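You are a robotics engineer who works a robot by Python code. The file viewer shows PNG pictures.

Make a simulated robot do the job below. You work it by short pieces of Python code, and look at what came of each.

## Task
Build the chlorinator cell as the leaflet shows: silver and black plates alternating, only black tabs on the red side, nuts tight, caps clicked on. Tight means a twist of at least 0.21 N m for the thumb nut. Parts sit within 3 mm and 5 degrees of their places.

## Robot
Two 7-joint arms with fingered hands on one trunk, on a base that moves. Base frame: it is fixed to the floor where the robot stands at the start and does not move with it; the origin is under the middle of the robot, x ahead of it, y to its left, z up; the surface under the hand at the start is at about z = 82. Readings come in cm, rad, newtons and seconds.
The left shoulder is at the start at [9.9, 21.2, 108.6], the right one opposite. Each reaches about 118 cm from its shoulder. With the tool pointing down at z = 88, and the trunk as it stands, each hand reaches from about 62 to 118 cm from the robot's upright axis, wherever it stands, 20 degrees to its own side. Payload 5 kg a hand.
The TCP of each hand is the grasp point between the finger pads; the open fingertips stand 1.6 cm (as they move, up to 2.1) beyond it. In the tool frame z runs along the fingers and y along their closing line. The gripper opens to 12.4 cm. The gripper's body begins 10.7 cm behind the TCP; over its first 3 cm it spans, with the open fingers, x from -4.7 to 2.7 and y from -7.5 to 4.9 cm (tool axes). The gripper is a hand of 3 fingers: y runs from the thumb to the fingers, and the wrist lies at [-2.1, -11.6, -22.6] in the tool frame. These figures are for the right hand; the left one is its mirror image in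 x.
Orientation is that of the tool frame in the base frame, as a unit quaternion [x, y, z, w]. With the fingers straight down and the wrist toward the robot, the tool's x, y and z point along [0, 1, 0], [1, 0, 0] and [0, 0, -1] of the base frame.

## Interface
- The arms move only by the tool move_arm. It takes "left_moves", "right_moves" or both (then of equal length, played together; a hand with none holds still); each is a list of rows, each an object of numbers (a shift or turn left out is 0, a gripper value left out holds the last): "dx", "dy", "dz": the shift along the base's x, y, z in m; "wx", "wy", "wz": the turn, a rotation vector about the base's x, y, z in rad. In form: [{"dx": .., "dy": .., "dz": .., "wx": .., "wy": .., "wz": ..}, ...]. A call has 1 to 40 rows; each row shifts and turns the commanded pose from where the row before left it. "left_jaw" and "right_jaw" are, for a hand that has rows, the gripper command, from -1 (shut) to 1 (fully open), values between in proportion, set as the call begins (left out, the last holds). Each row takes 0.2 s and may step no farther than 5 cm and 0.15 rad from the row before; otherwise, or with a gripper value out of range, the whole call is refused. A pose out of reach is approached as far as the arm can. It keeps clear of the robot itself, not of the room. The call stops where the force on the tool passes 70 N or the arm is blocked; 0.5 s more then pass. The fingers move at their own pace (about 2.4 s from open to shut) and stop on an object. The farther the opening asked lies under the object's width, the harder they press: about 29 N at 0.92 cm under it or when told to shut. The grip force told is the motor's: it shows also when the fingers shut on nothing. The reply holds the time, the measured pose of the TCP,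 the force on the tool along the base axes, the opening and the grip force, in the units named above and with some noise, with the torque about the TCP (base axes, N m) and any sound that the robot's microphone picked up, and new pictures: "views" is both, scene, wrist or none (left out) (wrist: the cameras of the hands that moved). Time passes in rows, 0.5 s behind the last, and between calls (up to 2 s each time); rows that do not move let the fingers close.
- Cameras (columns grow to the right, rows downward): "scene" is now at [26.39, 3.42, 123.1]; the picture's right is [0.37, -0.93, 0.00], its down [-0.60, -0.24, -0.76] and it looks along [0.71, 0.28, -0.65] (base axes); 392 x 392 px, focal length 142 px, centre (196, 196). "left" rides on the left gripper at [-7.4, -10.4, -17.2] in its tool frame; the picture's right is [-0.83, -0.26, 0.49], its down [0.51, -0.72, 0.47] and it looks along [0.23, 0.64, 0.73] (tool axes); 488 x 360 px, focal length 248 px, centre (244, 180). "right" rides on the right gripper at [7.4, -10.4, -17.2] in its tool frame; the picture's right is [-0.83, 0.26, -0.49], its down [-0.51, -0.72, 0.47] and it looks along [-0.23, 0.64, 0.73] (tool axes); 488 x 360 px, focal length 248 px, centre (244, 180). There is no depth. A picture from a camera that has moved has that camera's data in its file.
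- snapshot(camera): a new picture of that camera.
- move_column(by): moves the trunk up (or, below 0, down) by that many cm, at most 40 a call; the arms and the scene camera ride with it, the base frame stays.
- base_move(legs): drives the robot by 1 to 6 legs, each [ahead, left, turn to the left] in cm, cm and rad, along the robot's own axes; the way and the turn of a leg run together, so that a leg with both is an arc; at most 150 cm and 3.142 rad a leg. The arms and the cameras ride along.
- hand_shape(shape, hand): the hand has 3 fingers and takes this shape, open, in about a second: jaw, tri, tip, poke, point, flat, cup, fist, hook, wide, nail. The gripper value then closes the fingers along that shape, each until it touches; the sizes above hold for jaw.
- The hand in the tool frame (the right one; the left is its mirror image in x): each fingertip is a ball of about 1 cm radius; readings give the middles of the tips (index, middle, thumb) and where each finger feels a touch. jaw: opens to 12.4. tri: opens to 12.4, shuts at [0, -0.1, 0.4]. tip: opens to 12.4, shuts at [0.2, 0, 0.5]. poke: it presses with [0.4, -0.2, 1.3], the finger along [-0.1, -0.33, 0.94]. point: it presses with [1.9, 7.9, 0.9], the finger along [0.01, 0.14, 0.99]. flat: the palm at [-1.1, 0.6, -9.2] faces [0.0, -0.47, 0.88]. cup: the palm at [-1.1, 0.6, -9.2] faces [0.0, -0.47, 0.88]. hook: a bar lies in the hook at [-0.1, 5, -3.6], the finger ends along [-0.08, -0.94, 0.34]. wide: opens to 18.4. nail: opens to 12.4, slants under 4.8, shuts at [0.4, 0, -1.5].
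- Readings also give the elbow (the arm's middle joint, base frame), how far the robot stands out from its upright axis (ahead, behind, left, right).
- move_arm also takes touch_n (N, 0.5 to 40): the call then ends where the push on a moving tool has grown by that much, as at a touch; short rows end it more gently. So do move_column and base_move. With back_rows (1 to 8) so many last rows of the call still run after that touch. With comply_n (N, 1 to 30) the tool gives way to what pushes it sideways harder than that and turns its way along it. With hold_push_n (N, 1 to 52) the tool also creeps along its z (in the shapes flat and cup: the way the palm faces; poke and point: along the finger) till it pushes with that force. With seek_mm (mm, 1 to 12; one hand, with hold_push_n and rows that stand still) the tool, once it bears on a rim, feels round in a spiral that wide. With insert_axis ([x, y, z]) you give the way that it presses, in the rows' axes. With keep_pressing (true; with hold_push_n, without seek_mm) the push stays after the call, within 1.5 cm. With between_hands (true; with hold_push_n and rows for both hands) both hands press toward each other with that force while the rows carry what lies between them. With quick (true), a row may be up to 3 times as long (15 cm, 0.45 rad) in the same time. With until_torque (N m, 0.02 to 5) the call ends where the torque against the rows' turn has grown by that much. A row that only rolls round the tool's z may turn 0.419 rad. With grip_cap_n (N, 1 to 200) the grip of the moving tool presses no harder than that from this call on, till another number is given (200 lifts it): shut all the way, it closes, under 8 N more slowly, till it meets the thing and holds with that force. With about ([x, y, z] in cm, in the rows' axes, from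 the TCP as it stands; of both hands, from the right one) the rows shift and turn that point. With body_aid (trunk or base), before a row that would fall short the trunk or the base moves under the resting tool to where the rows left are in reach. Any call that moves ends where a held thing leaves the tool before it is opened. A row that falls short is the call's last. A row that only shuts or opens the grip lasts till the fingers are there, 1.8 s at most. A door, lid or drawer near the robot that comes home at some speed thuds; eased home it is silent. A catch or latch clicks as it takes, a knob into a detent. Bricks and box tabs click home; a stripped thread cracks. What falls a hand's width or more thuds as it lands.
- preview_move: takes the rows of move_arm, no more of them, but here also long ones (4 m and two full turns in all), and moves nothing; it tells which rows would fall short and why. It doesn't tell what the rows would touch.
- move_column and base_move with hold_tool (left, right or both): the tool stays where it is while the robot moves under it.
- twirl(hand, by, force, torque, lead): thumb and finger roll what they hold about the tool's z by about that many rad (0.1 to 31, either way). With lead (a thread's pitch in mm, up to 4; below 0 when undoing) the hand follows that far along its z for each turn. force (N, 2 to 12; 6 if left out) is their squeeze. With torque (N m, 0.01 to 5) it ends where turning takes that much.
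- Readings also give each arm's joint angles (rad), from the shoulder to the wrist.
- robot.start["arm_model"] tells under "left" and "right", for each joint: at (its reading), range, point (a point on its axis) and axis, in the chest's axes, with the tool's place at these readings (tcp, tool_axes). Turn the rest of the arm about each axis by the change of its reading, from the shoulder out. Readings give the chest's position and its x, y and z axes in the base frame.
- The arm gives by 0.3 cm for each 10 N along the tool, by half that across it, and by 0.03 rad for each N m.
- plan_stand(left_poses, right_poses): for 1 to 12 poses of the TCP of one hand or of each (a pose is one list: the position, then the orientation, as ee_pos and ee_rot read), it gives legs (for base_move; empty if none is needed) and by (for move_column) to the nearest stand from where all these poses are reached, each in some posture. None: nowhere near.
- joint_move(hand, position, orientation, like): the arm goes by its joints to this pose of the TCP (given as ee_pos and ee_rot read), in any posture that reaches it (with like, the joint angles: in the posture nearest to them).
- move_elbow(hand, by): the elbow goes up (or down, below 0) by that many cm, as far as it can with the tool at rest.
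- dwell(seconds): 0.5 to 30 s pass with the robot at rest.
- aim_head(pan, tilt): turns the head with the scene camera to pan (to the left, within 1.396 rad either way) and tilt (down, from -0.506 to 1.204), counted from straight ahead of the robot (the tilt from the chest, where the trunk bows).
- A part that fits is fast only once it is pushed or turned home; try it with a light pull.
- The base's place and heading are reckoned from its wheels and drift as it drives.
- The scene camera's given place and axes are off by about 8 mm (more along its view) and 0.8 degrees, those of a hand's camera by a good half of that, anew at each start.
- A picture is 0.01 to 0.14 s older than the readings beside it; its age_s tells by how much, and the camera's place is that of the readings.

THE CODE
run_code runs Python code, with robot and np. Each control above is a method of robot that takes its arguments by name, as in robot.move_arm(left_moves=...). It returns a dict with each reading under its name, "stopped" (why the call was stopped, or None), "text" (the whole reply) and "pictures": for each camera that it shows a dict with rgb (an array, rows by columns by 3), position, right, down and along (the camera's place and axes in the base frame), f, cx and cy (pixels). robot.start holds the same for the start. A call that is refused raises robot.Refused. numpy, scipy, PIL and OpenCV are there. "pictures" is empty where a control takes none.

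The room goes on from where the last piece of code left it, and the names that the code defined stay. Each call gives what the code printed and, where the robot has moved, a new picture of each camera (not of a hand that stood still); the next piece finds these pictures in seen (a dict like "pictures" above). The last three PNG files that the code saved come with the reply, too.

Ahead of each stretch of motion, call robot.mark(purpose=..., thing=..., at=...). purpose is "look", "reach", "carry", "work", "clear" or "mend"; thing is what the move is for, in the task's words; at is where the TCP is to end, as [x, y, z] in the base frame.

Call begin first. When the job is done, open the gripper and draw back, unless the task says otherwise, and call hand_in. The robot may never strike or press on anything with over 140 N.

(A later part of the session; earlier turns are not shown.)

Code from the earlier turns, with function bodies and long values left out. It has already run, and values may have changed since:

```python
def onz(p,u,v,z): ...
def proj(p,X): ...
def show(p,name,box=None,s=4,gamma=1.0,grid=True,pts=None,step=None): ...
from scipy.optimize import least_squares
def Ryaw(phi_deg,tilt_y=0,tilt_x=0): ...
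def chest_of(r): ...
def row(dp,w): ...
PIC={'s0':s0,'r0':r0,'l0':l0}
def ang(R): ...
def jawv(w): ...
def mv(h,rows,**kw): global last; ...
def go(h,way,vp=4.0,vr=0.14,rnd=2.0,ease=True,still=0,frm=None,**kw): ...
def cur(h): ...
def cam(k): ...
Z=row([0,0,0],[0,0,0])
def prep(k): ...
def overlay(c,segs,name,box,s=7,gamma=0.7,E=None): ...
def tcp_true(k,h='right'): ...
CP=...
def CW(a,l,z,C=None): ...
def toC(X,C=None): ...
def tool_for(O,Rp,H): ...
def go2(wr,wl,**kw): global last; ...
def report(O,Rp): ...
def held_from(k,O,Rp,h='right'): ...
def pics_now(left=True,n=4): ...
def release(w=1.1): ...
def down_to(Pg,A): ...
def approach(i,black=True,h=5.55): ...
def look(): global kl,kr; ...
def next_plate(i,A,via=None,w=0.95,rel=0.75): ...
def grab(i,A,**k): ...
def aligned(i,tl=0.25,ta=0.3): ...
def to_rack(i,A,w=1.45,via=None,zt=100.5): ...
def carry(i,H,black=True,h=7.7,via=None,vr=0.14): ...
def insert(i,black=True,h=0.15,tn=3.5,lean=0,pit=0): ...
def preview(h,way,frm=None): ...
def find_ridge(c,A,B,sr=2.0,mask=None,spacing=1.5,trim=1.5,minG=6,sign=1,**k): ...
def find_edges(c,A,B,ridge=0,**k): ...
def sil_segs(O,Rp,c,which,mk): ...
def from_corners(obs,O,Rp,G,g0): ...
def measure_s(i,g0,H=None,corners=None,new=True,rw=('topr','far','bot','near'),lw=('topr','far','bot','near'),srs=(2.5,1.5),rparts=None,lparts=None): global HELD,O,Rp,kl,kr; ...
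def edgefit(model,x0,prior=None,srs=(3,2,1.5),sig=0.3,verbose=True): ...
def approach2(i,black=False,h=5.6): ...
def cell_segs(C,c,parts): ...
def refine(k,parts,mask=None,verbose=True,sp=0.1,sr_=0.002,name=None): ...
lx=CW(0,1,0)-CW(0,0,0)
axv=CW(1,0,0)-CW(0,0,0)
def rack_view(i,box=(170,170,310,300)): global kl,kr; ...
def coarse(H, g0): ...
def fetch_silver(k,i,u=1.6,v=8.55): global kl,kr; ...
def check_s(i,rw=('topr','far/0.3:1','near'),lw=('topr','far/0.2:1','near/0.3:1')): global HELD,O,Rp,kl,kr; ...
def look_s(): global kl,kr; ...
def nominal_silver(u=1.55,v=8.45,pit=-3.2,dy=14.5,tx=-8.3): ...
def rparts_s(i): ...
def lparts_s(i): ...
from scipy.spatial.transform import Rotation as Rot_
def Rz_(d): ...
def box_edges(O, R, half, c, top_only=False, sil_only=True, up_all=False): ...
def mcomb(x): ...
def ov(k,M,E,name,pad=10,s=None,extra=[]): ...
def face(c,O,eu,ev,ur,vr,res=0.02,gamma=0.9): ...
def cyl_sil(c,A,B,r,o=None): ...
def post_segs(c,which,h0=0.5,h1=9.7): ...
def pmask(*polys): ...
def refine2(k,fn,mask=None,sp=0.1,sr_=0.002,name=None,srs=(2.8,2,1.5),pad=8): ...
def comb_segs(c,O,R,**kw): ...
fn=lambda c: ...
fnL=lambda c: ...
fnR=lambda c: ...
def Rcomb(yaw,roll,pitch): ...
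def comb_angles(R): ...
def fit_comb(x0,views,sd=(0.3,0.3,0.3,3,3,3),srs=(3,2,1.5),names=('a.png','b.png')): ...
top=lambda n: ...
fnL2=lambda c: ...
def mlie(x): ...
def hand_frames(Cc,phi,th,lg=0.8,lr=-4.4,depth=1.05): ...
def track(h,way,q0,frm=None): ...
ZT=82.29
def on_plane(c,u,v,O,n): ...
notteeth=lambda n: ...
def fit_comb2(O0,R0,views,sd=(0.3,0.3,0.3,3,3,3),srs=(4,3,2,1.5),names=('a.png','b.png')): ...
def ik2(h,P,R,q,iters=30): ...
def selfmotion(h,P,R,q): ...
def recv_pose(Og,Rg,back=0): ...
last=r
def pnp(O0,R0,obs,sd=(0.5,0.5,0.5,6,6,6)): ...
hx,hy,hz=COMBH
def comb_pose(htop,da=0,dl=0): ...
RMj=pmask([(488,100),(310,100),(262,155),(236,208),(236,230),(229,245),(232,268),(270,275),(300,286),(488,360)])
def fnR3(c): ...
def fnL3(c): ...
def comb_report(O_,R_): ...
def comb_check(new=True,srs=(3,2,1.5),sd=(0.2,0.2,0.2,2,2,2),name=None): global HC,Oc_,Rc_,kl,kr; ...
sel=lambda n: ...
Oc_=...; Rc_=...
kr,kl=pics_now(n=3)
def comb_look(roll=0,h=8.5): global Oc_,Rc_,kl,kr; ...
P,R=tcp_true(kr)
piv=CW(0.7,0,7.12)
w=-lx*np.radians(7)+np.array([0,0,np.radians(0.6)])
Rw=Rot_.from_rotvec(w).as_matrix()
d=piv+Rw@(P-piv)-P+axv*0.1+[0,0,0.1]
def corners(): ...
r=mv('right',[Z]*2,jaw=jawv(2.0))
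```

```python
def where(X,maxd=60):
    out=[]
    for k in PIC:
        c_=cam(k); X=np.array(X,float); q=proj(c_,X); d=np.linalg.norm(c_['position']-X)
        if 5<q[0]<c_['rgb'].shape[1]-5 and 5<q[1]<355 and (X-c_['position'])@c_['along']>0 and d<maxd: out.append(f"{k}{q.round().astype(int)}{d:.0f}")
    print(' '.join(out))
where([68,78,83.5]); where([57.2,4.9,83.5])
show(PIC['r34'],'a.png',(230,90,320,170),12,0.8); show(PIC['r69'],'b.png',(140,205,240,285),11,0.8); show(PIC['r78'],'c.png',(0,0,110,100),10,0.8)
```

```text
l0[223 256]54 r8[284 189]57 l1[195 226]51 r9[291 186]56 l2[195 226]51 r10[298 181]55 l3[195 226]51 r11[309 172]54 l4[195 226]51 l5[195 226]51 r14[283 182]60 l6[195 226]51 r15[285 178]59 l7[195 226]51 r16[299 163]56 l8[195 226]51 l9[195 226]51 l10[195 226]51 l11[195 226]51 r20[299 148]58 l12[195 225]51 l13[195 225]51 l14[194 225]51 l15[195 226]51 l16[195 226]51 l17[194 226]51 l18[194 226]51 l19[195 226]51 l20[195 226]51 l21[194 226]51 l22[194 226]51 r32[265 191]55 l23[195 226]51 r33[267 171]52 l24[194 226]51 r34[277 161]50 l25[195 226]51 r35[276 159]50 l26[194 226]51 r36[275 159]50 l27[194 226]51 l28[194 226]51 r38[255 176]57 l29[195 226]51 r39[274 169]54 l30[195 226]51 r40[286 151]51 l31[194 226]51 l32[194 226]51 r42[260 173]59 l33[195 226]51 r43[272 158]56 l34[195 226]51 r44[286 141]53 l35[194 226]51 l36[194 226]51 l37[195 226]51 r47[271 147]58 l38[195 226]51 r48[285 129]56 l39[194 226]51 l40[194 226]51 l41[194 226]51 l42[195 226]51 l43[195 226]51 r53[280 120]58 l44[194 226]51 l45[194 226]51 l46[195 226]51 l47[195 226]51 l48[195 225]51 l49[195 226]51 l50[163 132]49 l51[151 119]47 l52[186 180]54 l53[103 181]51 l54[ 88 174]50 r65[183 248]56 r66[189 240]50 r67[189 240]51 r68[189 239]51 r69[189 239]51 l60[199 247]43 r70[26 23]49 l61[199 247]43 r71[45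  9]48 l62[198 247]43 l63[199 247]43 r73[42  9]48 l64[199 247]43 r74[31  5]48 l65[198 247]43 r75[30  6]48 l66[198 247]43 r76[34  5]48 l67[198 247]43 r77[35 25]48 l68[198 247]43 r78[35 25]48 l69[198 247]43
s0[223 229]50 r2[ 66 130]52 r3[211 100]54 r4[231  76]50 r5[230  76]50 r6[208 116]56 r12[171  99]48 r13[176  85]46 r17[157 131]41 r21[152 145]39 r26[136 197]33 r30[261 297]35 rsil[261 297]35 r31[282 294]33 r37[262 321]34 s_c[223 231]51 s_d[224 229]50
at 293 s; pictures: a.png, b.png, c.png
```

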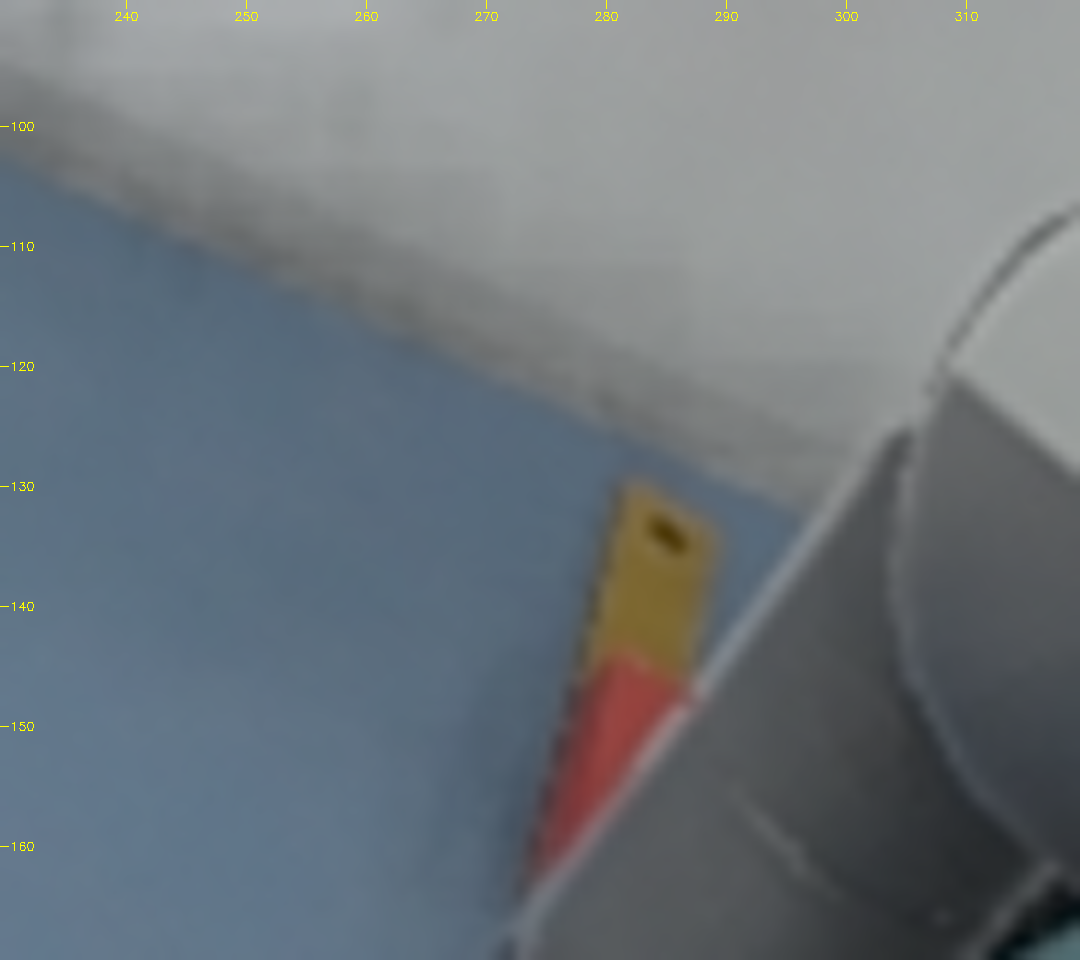

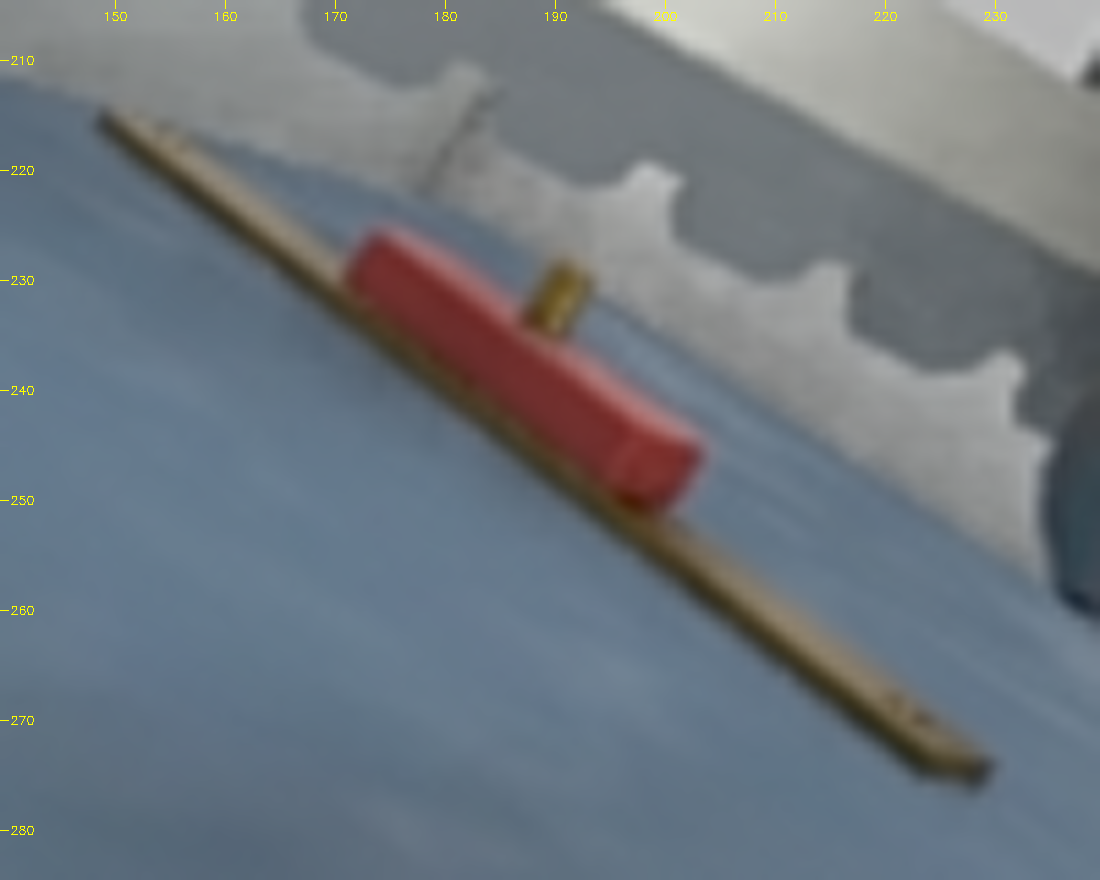

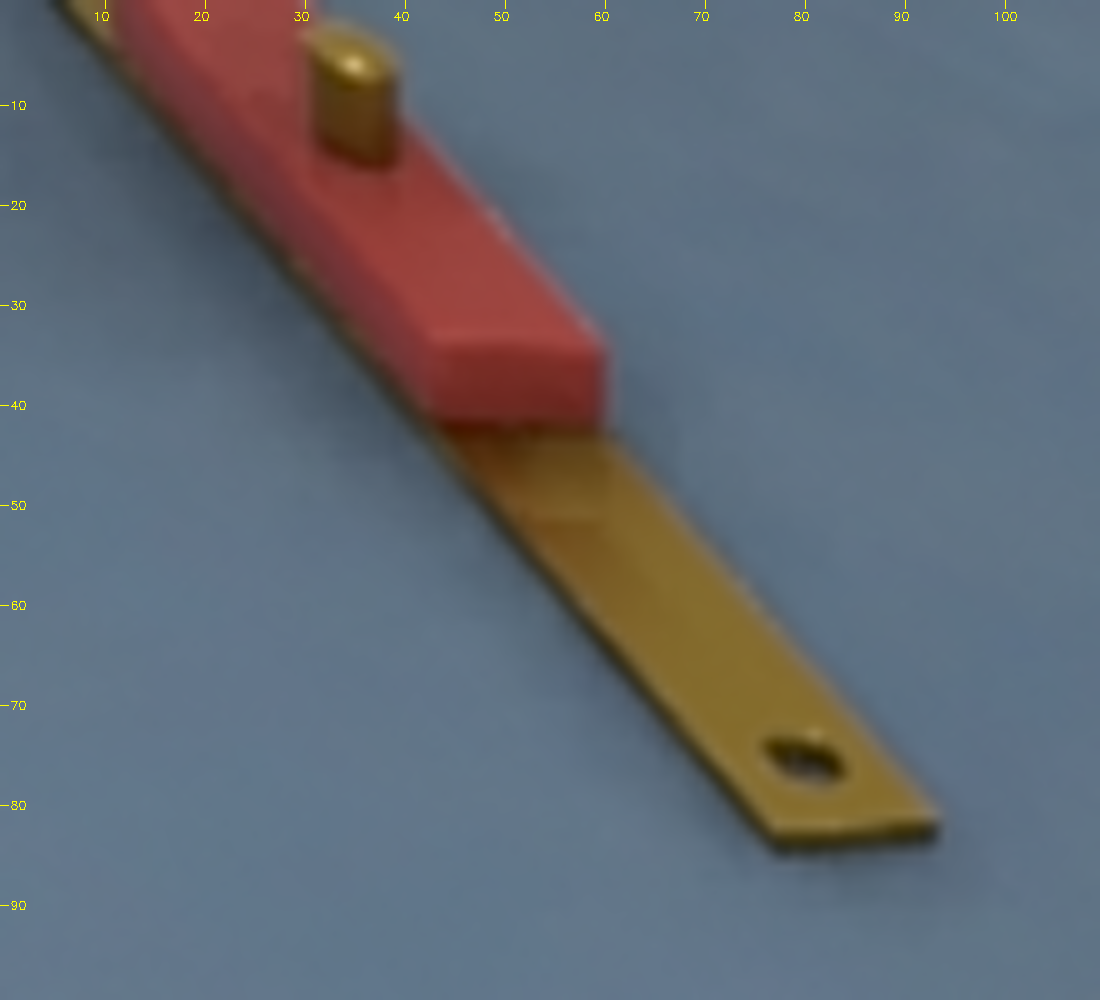

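```python
show(PIC['r58'],'a.png',(255,95,305,160),15,0.8); show(PIC['l69'],'b.png',(135,185,255,320),8,0.8); show(PIC['r26'],'c.png',(70,130,200,290),7,0.8)
```

```text
at 293 s; pictures: a.png, b.png, c.png
```

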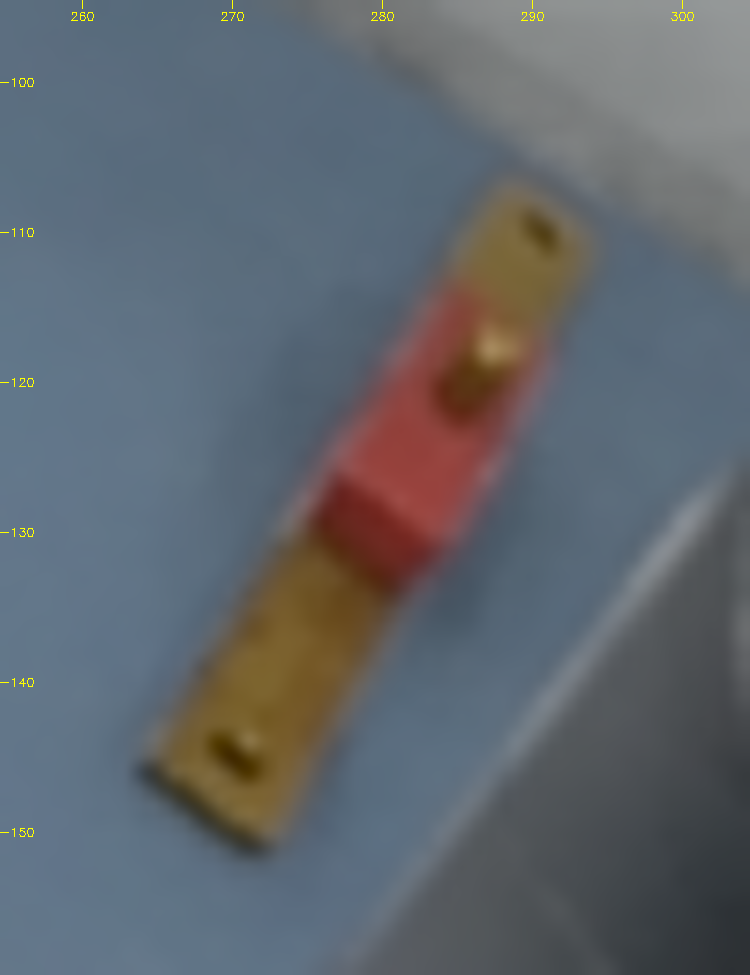

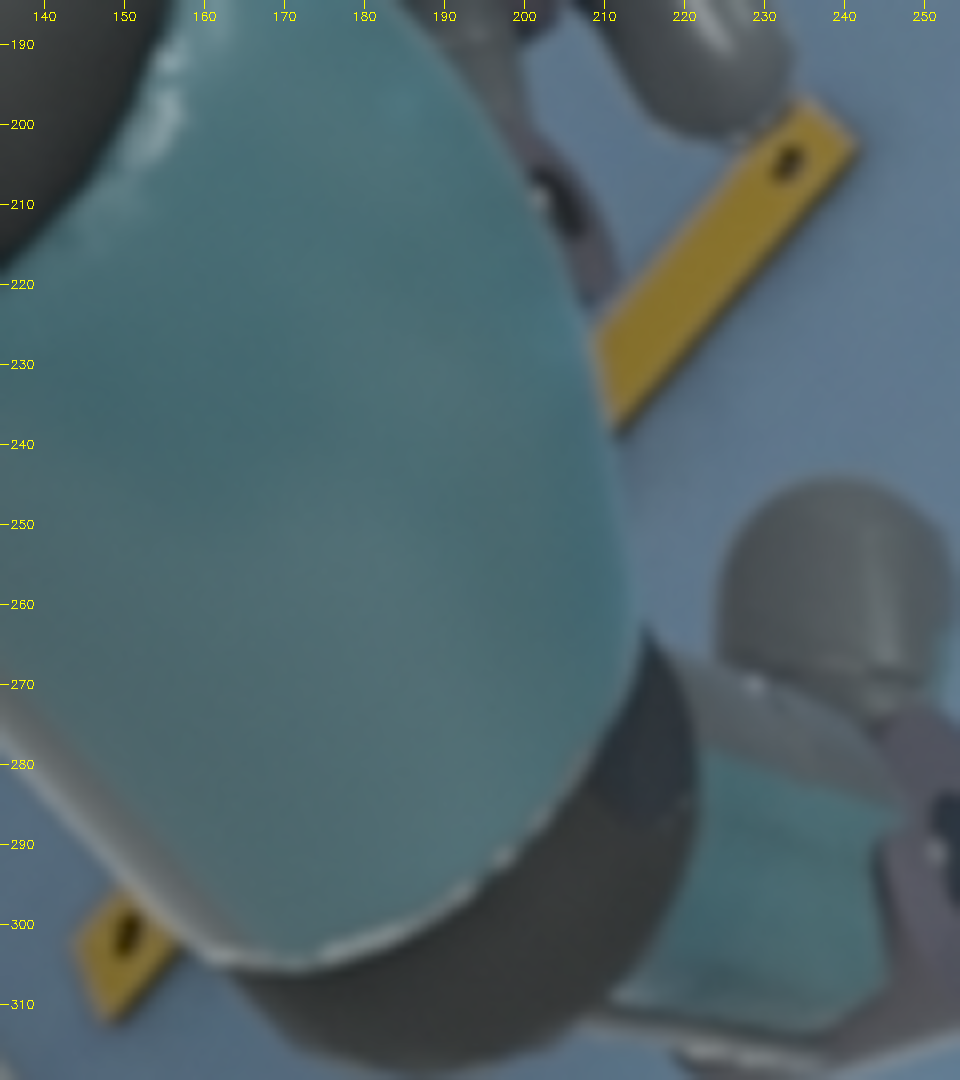

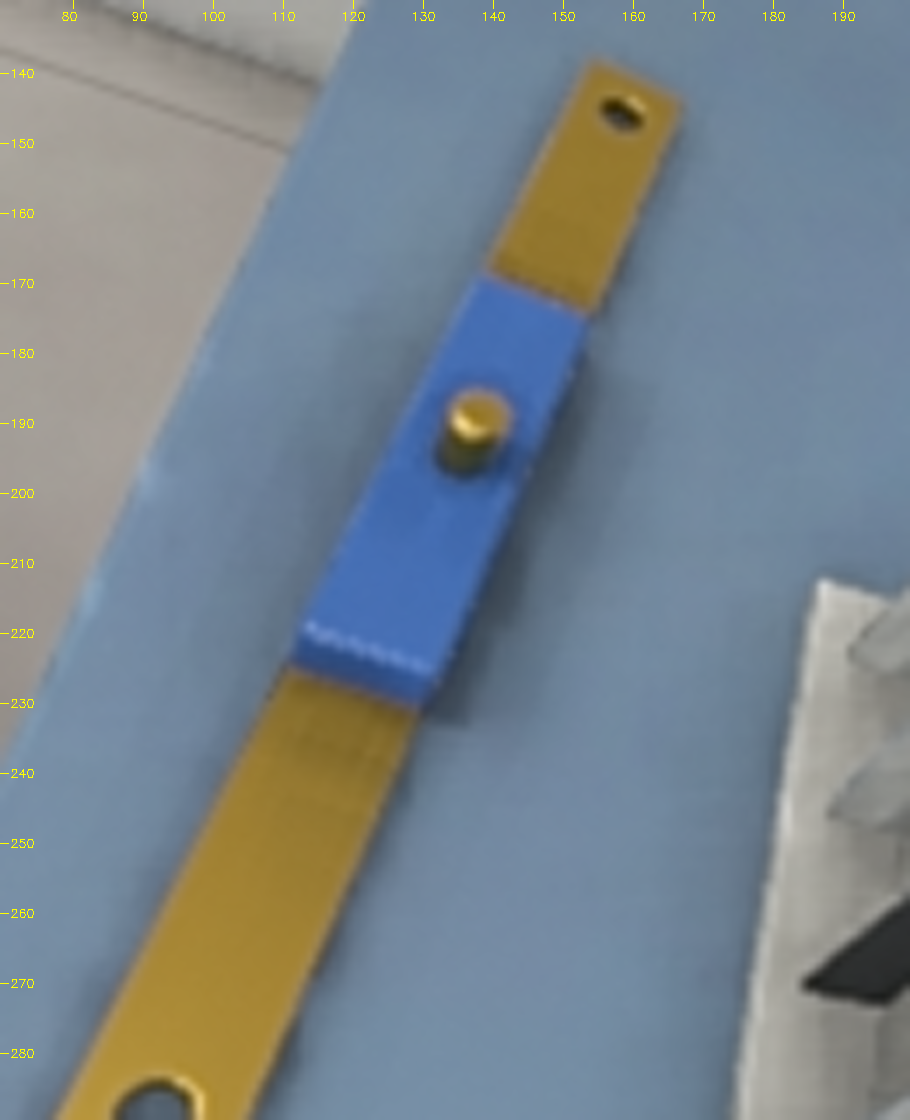

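```python
refine2('r69',lambda c:cell_segs(CP,c,['rLv','rLt','rto','bL'])+post_segs(c,[(-1,1,1,9)]),RMj)
def barpt(n,D):
    L,W,T,Lb,Wb,Hb,Hp=D
    if n=='pin': return np.array([0,0,T+Hb+Hp])
    sx=1 if n[1]=='L' else -1
    if n[0]=='h': return np.array([sx*10.6,0,T])
    sy=1 if n[2]=='n' else -1
    if n[0]=='s': return np.array([sx*L/2,sy*W/2,T if n[3]=='t' else 0])
    return np.array([sx*Lb/2,sy*Wb/2,T+Hb if n[3]=='t' else T])
RED_OBS=[('r78','hR',79.7,75.3),('r78','sRnt',76.8,82.3),('r78','sRnb',77.2,85),('r78','sRft',93,81),('r78','bRnt',42.7,33.3),('r78','bRft',60,34),('r78','bRnb',42.7,41.7),('r78','pin',34.7,4.8),
('r69','sLnb',148.5,216.3),('r69','sRnb',223,275),('r69','bLnt',173,225.7),('r69','bRnt',197,243.5),('r69','bRft',203.3,245),('r69','pin',191.6,229),
('r58','hR',270.3,145),('r58','hL',290.5,109.8),('r58','pin',287.6,117.6),('l69','hR',232.9,204.5),('l69','hL',150.4,301.3),('l69','sRft',235,196.7),('l69','sRnt',241.5,202.8),('l69','sLnt',148,311.8),('l69','sLft',143.5,302.5)]
BLUE_OBS=[('r26','hL',158.3,145.7),('r26','hR',92,288),('r26','pin',138,188.7),('r26','bLnt',138,168.7),('r26','bLft',153.5,174),('r26','bRnt',113,218.5),('r26','bRft',132,225),('r26','sLnt',154.7,137.8),('r26','sLft',167,143.8)]
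def res(x):
    out=[]
    for obs,p in ((RED_OBS,x[:4]),(BLUE_OBS,x[4:8])):
        for k,n,u,v_ in obs: out.append(proj(cam(k),p[:3]+Rz_(p[3])@barpt(n,x[8:]))-[u,v_])
    return np.r_[np.concatenate(out),(x[6]-82.3)/0.1]
f_=least_squares(res,[68,78,82.3,85,57.2,4.9,82.3,100,24,2.2,0.3,8,2,1.2,1.2],loss='soft_l1',f_scale=0.7); xb=f_.x; print(xb); print(res(xb).round(1))
BD=xb[8:]; RB=xb[:4]; BB=xb[4:8]
```

```text
r69 dp [ 0.11  0.11  0.06  0.02 -0.04  0.02] n 6 rms 0.55 [ 0.2 -1.2  0.1 -0.1 -0.4  0.2]
[68.9  79.63 82.32 89.58 57.02  4.86 82.29 99.93 23.7   2.03  0.4   7.76  2.05  1.21  1.34]
[ 0.1  0.   0.5  0.  -0.1 -0.2 -0.2  0.1  0.1 -0.3 -0.1  0.   0.2 -0.2  0.3 -0.3 -0.7 -0.4 -0.2 -0.1 -0.1 -0.4  0.3 -0.   0.1  0.6 -0.3  0.2 -1.
 -0.3 -0.6  0.1 -0.6 -0.   0.3  0.7  0.3 -0.2 -0.2  0.  -0.2 -0.1 -0.4 -0.   0.4 -0.4  0.1 -0.2 -0.2 -0.   0.2 -0.1  0.2 -0.   0.2  1.1 -0.   0.1
  0.1 -0.  -0.3 -0.3 -0.  -0.4 -0.1]
at 293 s; pictures: none, as the robot has not moved
```

```python
NAIL_L=np.array([-0.38,-0.05,0]); NAIL_R=np.array([0.38,-0.05,0])
Ared=np.array([RB[3]-90,0,0]); Pred=np.r_[RB[:2],ZT]-Ryaw(*Ared)@NAIL_L
Pr,Rr=cur('right'); Ar=ang(Rr); Pobs=CW(4,-20,14.5); Aobs=np.array([80,0,0.])
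wr=[(Pr+[0,0,1],Ar),(Pr+[0,0,7],Ar),(CW(2,-12,16),np.array([50,0,-3.])),(Pobs,Aobs)]
wl=[(Pred+[0,0,10],Ared),(Pred+[0,0,3.6],Ared)]
ch=chest_of(last); track('left',wl+[(Pred+[0,0,-0.7],Ared)],np.array(last['left_joint angles'])); preview('left',wl+[(Pred+[0,0,-0.7],Ared)]); preview('right',wr)
robot.mark(purpose='reach',thing='red bus bar',at=[float(v_) for v_ in Pred+[0,0,-0.7]])
r=mv('right',[row([0,0,0.4],[0,0,0]),row([0,0,0.8],[0,0,0]),row([0,0,1.2],[0,0,0])]); print(r.get('right_touch'))
r=go2(wr[1:],wl,vp=2.5,vr=0.11,rnd=2.5,left_jaw=jawv(3.1)); r=mv('left',[Z,Z]); print(r['left_elbow'],r['right_elbow'],r['left_fingertips'])
kr,kl=pics_now(n=4)
def bar_segs(O_,R_,c,D=None):
    L,W,T,Lb,Wb,Hb,Hp=BD
    s=[(A,B) for A,B,n in box_edges(O_+R_[:,2]*T/2,R_,[L/2,W/2,T/2],c,sil_only=False)]+[(A,B) for A,B,n in box_edges(O_+R_[:,2]*(T+Hb/2),R_,[Lb/2,Wb/2,Hb/2],c,sil_only=False)]
    for x0,z_,r_ in ((10.6,T,0.5),(-10.6,T,0.5),(0,T+Hb+Hp,0.5)):
        p=[O_+R_@[x0+r_*np.cos(t_),r_*np.sin(t_),z_] for t_ in np.linspace(0,2*np.pi,17)]; s+=list(zip(p[:-1],p[1:]))
    return s
overlay(cam(kl),bar_segs(RB[:3],Rz_(RB[3]),cam(kl)),'a.png',(130,140,410,320),4,0.8); show(PIC[kr],'b.png',(70,30,260,230),5,0.75)
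```

```text
left q [-0.1   1.64  0.56  1.31  1.86 -0.8  -0.33] err 0.00 margin 0.93 worst 0.57 elbow [ 16.  69. 110.] wrist [ 57.  82. 104.] camclear 10.9
3 every row is in reach
3 every row is in reach
t=293.8 right P=[65.32 38.78 94.05] ang=[25.59  0.68 -6.89] F=[ 1.  -0.1  0.6] T=[0.01 0.01 0.  ] open=1.92 grip=0.2 stop=None
   > right joints allow a turn about the tool's z of: [1.222, -2.618]
None
t=296.9 right P=[74.43 25.49 97.84] ang=[80.02  0.12 -0.1 ] F=[-0.6 -0.7  0. ] T=[ 0.   -0.03 -0.02] open=1.92 grip=0.0 stop=None
   > left joints allow a turn about the tool's z of: [1.396, -3.142]
   > right joints allow a turn about the tool's z of: [2.967, -1.571]
t=296.9 left P=[68.98 80.05 86.08] ang=[-0.32  0.    0.  ] F=[-0.7 -0.9  0.3] T=[-0.01 -0.02 -0.03] open=3.14 grip=0.1 stop=None
   > left joints allow a turn about the tool's z of: [1.396, -3.142]
   > right joints allow a turn about the tool's z of: [2.967, -1.571]
t=297.3 left P=[68.99 80.05 86.09] ang=[-0.32  0.    0.  ] F=[ 0.  -0.6  0.2] T=[ 0.02 -0.01  0.  ] open=3.14 grip=0.1 stop=None
   > left joints allow a turn about the tool's z of: [1.396, -3.142]
[15.42, 68.86, 110.46] [57.42, -25.98, 110.79] [[-0.41, 2.55, -1.48], [1.29, -0.49, -5.64], [-0.25, -2.71, -1.65]]
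at 297 s; pictures: scene, right, left, a.png, b.png
```

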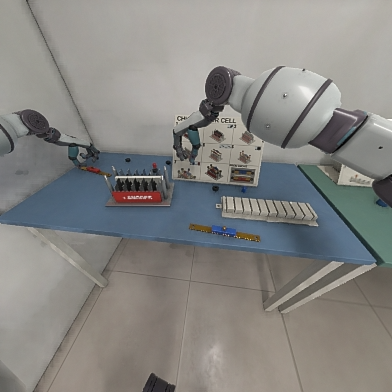

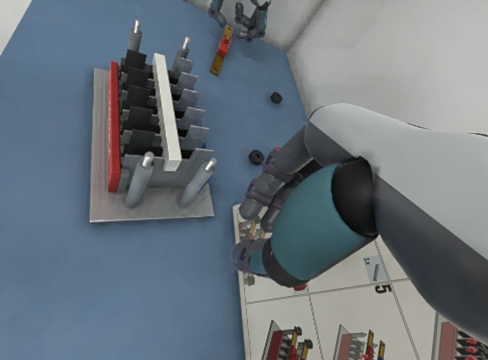

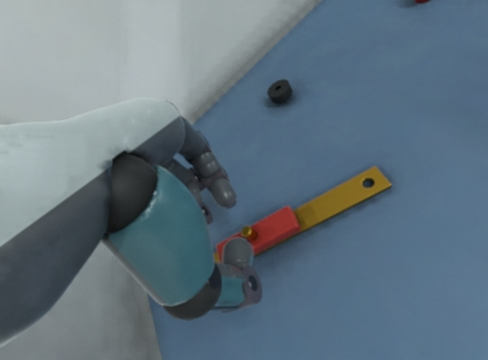

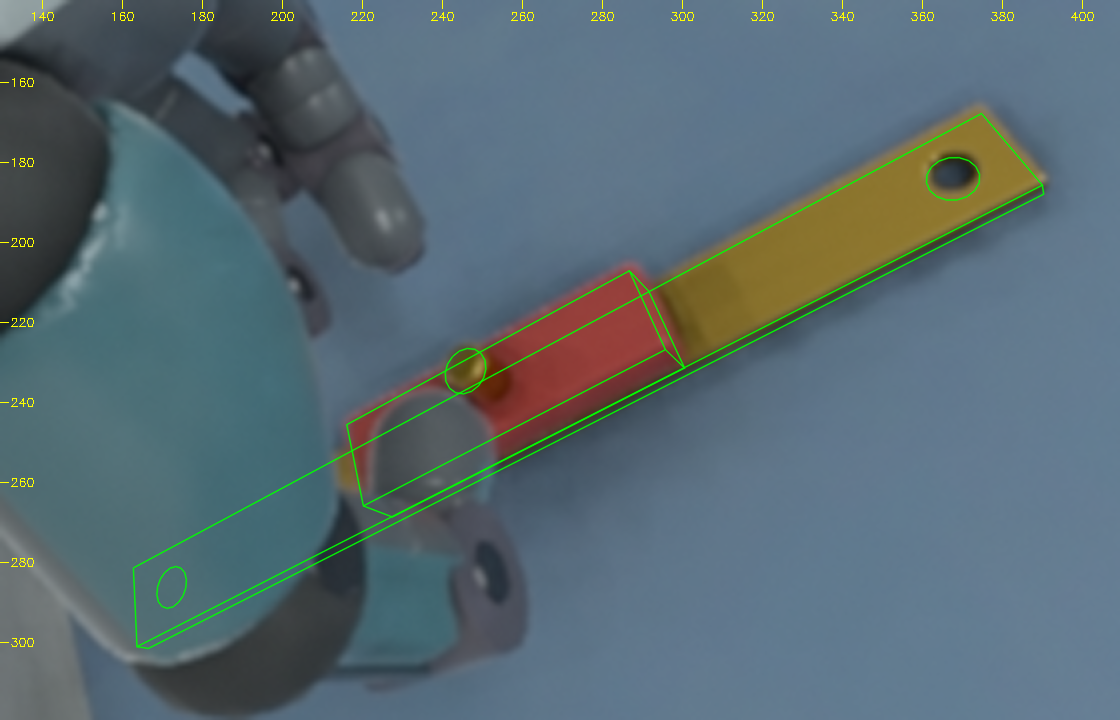

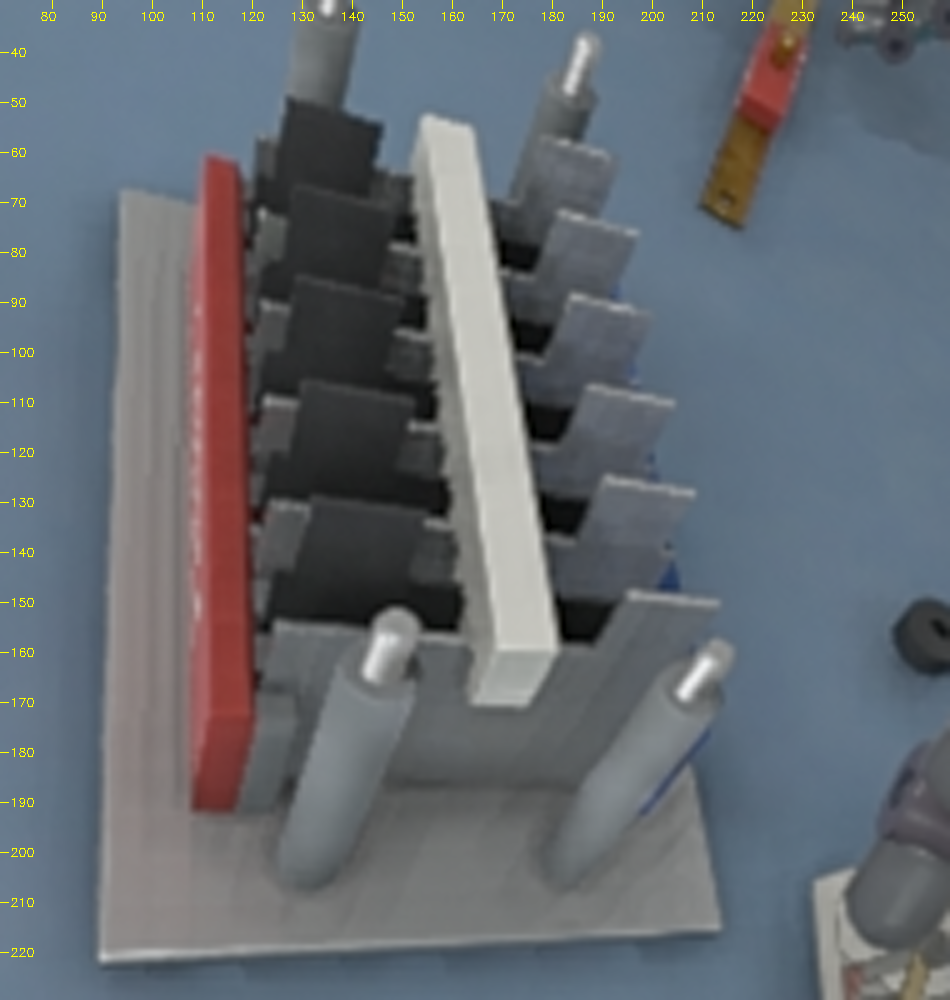

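```python
P,R=cur('left'); X=onz(cam(kl),367.7,182.7,82.72); print(X, RB[:3]+Rz_(RB[3])@[-10.6,0,0.4]); off=X-(RB[:3]+Rz_(RB[3])@[-10.6,0,0.4]); off[2]=0
def nail_pick(h,Pg,A,cap=9,w=None,lift=3,frm=None):
    go(h,[(Pg+[0,0,0.2],A)],frm=frm or cur(h),vp=1.3,ease=False,**({'jaw':jawv(w)} if w else {}))
    r=mv(h,[row([0,0,-0.3],[0,0,0])]*5,touch_n=3); print(r.get(h+'_touch'))
    r=mv(h,[Z]*3,jaw=-1,grip_cap_n=cap,hold_push_n=3); print(r[h+'_fingertips'],r.get(h+'_touch'))
    if lift and r[h+'_opening']>0.7:
        r=mv(h,[row([0,0,0.8],[0,0,0])]*lift+[Z]*3); print(r[h+'_fingertips'],r.get(h+'_touch'))
    return r
r=nail_pick('left',Pred+off,Ared)
kr,kl=pics_now(n=4); P,R=tcp_true(kl,'left'); overlay(cam(kl),bar_segs(P+R@[-0.38,-0.1,-0.7],R@np.diag([1,-1,-1.]),cam(kl)),'a.png',(110,120,410,320),4,0.8); show(PIC[kr],'b.png',(190,0,280,80),10,0.75)
```

```text
[68.92 68.95 82.72] [68.82 69.03 82.72]
t=298.4 left P=[69.04 80.37 82.68] ang=[-0.32  0.    0.  ] F=[0.4 0.2 0.6] T=[0.   0.01 0.  ] open=3.14 grip=0.1 stop=None
   > left joints allow a turn about the tool's z of: [1.222, -3.316]
t=300.1 left P=[69.13 80.3  81.51] ang=[-0.32  0.    0.  ] F=[0.3 1.1 1.5] T=[-0.07 -0.05  0.02] open=3.07 grip=0.0 stop=stopped in row 5 (left hand): the force on the tool changed by as much as was asked; the commanded pose now lies on the row's line, as far along as the tool got
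   > left joints allow a turn about the tool's z of: [1.222, -3.316]
   > stopped in row 5 (left hand): the force on the tool changed by as much as was asked; the commanded pose now lies on the row's line, as far along as the tool got
[[-0.91, 1.93, -0.43], None, None]
t=302.3 left P=[69.04 80.31 81.56] ang=[-0.32  0.    0.  ] F=[0.2 1.3 3.1] T=[-0.01 -0.04  0.03] open=1.77 grip=9.1 stop=None
   > left joints allow a turn about the tool's z of: [1.222, -3.316]
[[-0.53, 1.66, -1.54], [1.32, -0.41, -6.94], [-0.24, -2.04, -1.85]] [[-0.36, 0.99, -1.22], None, [-0.27, -1.41, -1.68]]
t=303.6 left P=[69.08 80.24 83.51] ang=[-0.32  0.    0.  ] F=[-0.7  0.2 -2.5] T=[0.   0.01 0.04] open=1.7 grip=9.1 stop=None
   > left joints allow a turn about the tool's z of: [1.222, -3.316]
[[-0.53, 1.66, -1.54], [1.3, -0.33, -7.12], [-0.24, -2.04, -1.85]] [[-0.44, 1.08, -1.49], None, [-0.31, -1.22, -1.62]]
at 304 s; pictures: scene, left, a.png, b.png
```

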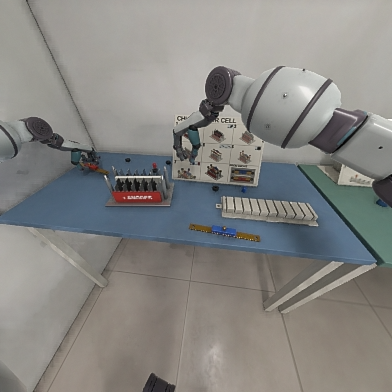

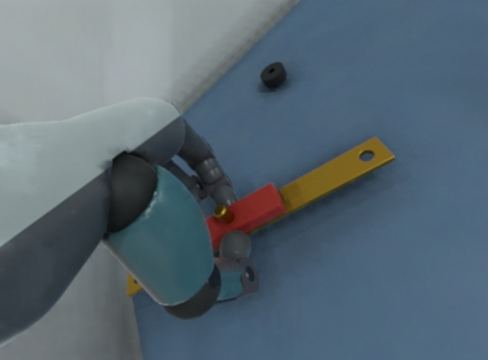

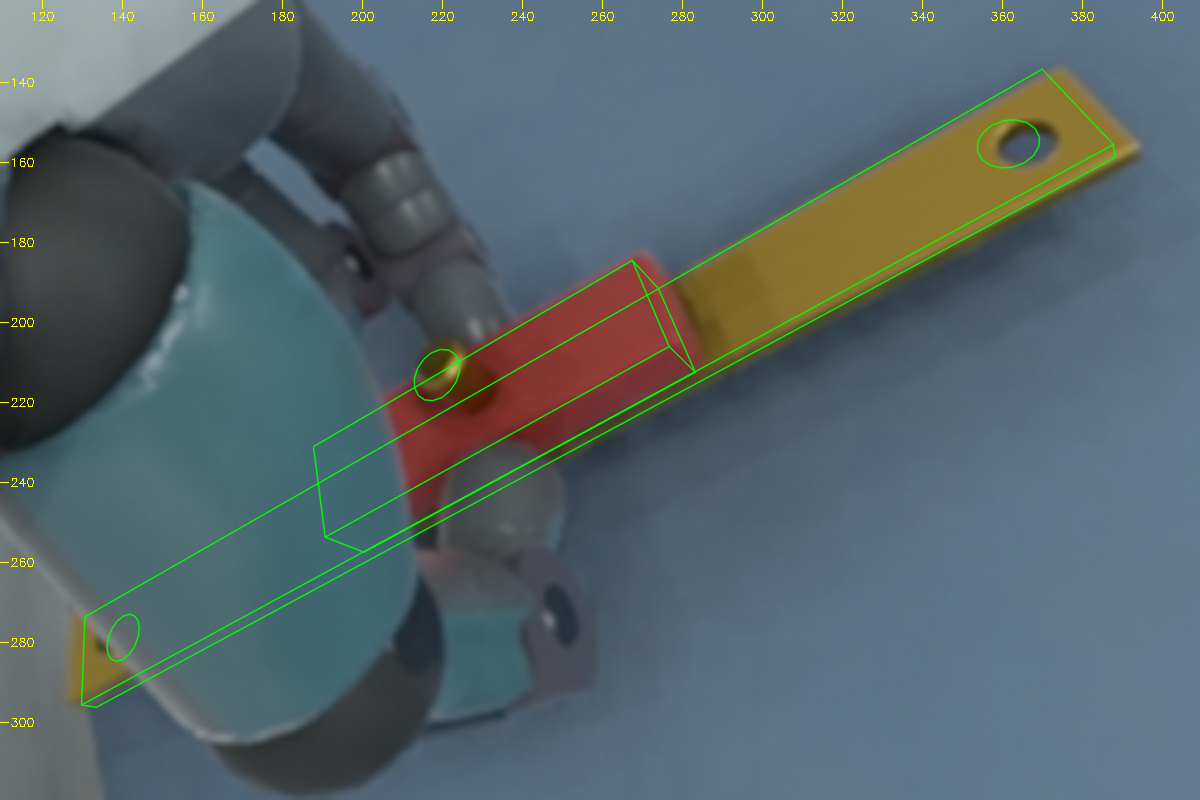

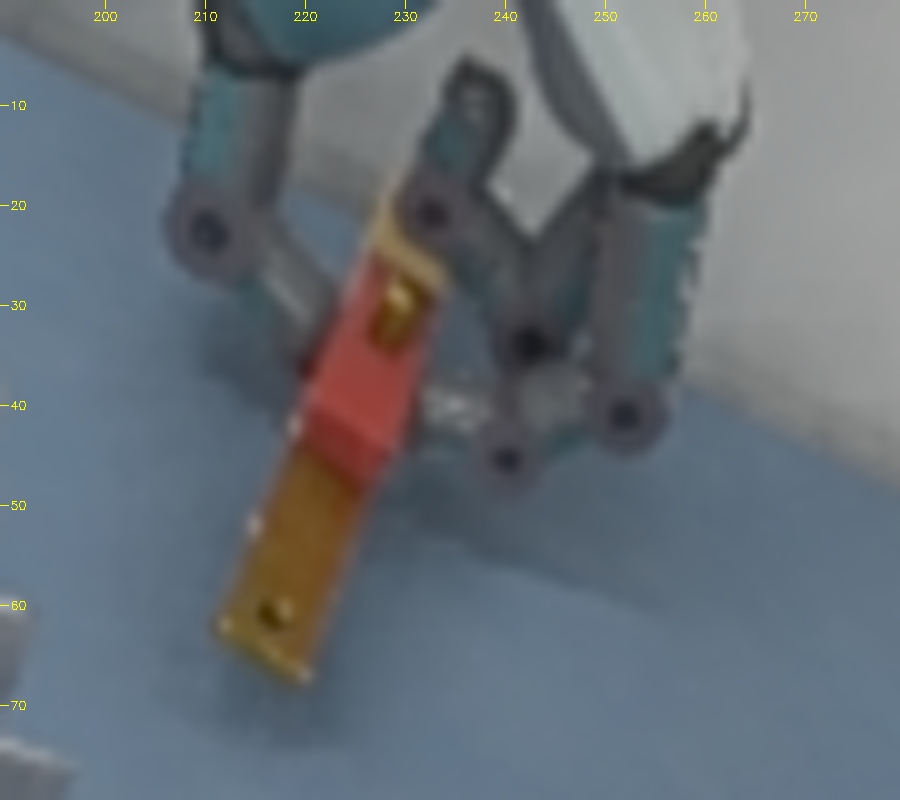

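```python
YEL=np.array([0.5,0.3,-0.8]); BLU=np.array([-0.7,-0.1,0.8])
def bar_edges(O_,R_,c,col,holes=True):
    L,W,T,Lb,Wb,Hb,Hp=BD; out=[]; C_=R_.T@(c['position']-O_)
    for A,B,n in box_edges(O_+R_[:,2]*T/2,R_,[L/2,W/2,T/2],c,sil_only=True):
        if n[0]==0:
            d_=(B-A)/L; m0=(A+B)/2
            for s in (-1,1): out.append((m0+s*d_*(Lb/2+(1.3 if s*C_[0]<Lb/2 else 0.3)),m0+s*d_*L/2,dict(ch=YEL)))
        elif n[0]==1: out.append((A,B,dict(ch=YEL,spacing=1.0)))
    for A,B,n in box_edges(O_+R_[:,2]*(T+Hb/2),R_,[Lb/2,Wb/2,Hb/2],c,sil_only=True):
        if n[0]==2 or n[2]>0: out.append((A,B,dict(ch=(np.array([0.6,-0.8,0.2]) if col=='r' else BLU),spacing=1.0)))
    return out
def fit_bar(O0,R0,views,col,sd=(0.25,0.25,0.25,2,2,2),srs=(3,2,1.5),names=('a.png','b.png')):
    pose_=lambda x:(O0+x[:3],R0@Rot_.from_rotvec(np.radians(x[3:])).as_matrix())
    def m_(x): return [(c,A,B,dict(o,mask=mk)) for c,mk in [(prep(k),mk) for k,mk in views] for A,B,o in bar_edges(*pose_(x),c,col)]
    x,E=edgefit(m_,np.zeros(6),lambda x:x/np.array(sd),srs=srs); M=m_(x); O_,R_=pose_(x)
    for (k,_),nm in zip(views,names): ov(k,M,E,nm,pad=12,extra=[(A,B,(0,255,255)) for A,B in bar_segs(O_,R_,cam(k))[-48:]])
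    return O_,R_
def bar_pnp(O0,R0,obs,**k): return pnp(O0,R0,[(kk,barpt(n,BD),(u,v_)) for kk,n,u,v_ in obs],**k)
def fnR4(c): return cell_segs(CP,c,['rti','rtoC','rLt','rRt','bRall','bN'])+post_segs(c,[(1,-1,0.5,9.6),(-1,-1,0.5,9.6),(1,1,8,9.6),(-1,1,8.5,9.6)])
refine2(kr,fnR4,RMj)
LMb=pmask([(0,100),(180,90),(236,190),(240,203),(206,216),(214,250),(222,232),(250,228),(262,300),(200,325),(150,300),(128,268),(100,245),(0,340)])
P,R=tcp_true(kl,'left')
O1,R1=bar_pnp(P+R@[-0.38,-0.1,-0.8],R@np.diag([1,-1,-1.]),[(kl,'hR',366.5,155.5),(kl,'sRft',374.7,135.7),(kl,'sRnt',394,155.3),(kl,'sLnt',126,293),(kl,'pin',220.5,211),(kl,'bRft',269.5,182)],sd=(0.4,0.2,0.2,3,3,3))
Ob,Rb=fit_bar(O1,R1,[(kl,LMb)],'r'); HB=held_from(kl,Ob,Rb,'left'); print(HB)
```

```text
r80 dp [-0.06  0.03  0.2  -0.03  0.19  0.  ] n 23 rms 0.26 [-0.1  0.2  0.6 -0.   0.2 -0.1  0.1 -0.   0.3 -0.4 -0.5  0.   0.2 -0.4  0.2  0.1  0.3 -0.  -0.2 -0.2  0.2 -0.3  0.1]
pnp [-0.07 -0.25  0.23 -1.64 -1.47 -0.64] [-0.1 -0.8  0.5  0.2 -0.6  0.3  0.1  0.  -0.5 -0.1  0.6  0.4]
fit [ 0.   -0.08 -0.12 -0.01 -0.66  0.84] sd [0.01 0.01 0.01 0.57 0.07 0.05]
   edges [(70, -0.04, 0.05), 0, (74, 0.1, 0.09), (7, -0.05, 0.06), 0, 0, (24, -0.01, 0.09), (20, -0.02, 0.2), (44, 0.59, 0.05), (2, -0.52, 0.1), (14, -0.5, 0.23), 0, (6, -0.52, 0.02), (6, -0.1, 0.29), 0]
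(array([-0.71, -0.17, -0.91]), array([[ 1.  , -0.  , -0.04],
       [-0.  , -1.  , -0.03],
       [-0.04,  0.03, -1.  ]]))
at 304 s; pictures: a.png
```

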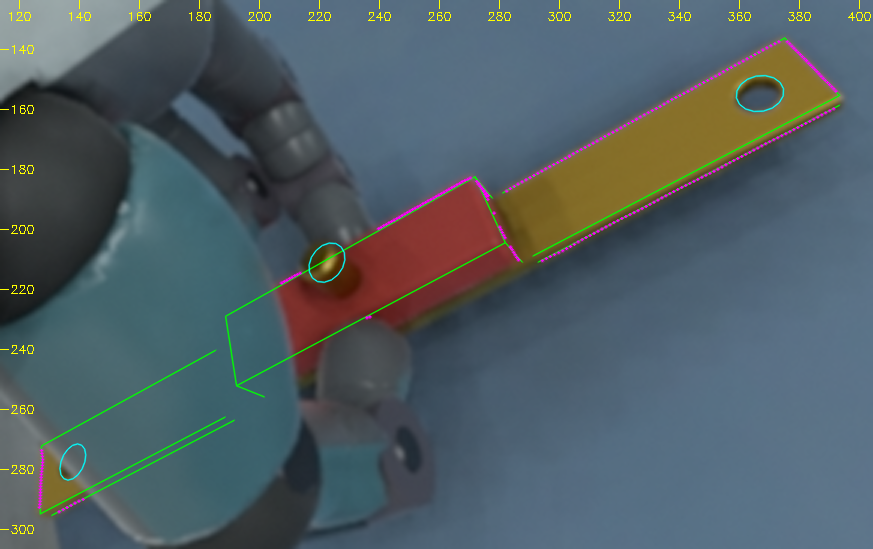

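```python
HB=(np.array([-0.55,-0.15,-0.85]),np.diag([1,-1,-1.]))
def bar_pose(sa,h,da=0,dl=0,pitch=0): return CW(sa*3.4+da,dl,h),Rz_(CP['psi']+90)@Rot_.from_euler('y',pitch,degrees=True).as_matrix()
Pt,Rt=tool_for(*bar_pose(-1,12.9),HB); At=ang(Rt); P,R=cur('left'); A0=ang(R); print(Pt,At)
robot.mark(purpose='carry',thing='red bus bar',at=[float(v_) for v_ in Pt-[0,0,3.1]])
way=[(P+[-0.5,-2,8],A0),(np.array([65,68,97.5]),A0+[9,0,0]),(np.r_[Pt[:2]+lx[:2]*3,97.5],At),(Pt,At)]
preview('left',way)
r=go('left',way,frm=(P,R),vp=2.1,vr=0.06,rnd=4,still=4); print(r['left_elbow'],r.get('left_touch'))
kr,kl=pics_now(n=5); show(PIC[kl],'a.png',(110,90,450,350),3,0.8); show(PIC[kr],'b.png',(90,0,230,210),5,0.75)
```

```text
[59.97 41.8  95.23] [22.7  0.   0. ]
4 every row is in reach
t=309.7 left P=[59.79 41.93 95.17] ang=[22.43 -0.06  0.1 ] F=[ 0.3  0.5 -2.5] T=[0.   0.01 0.02] open=1.5 grip=9.6 stop=None
   > left joints allow a turn about the tool's z of: [4.014, -2.094]
[15.35, 68.6, 112.5] [[-0.4, 0.91, -1.27], None, [-0.29, -1.25, -1.58]]
at 310 s; pictures: scene, left, a.png, b.png
```

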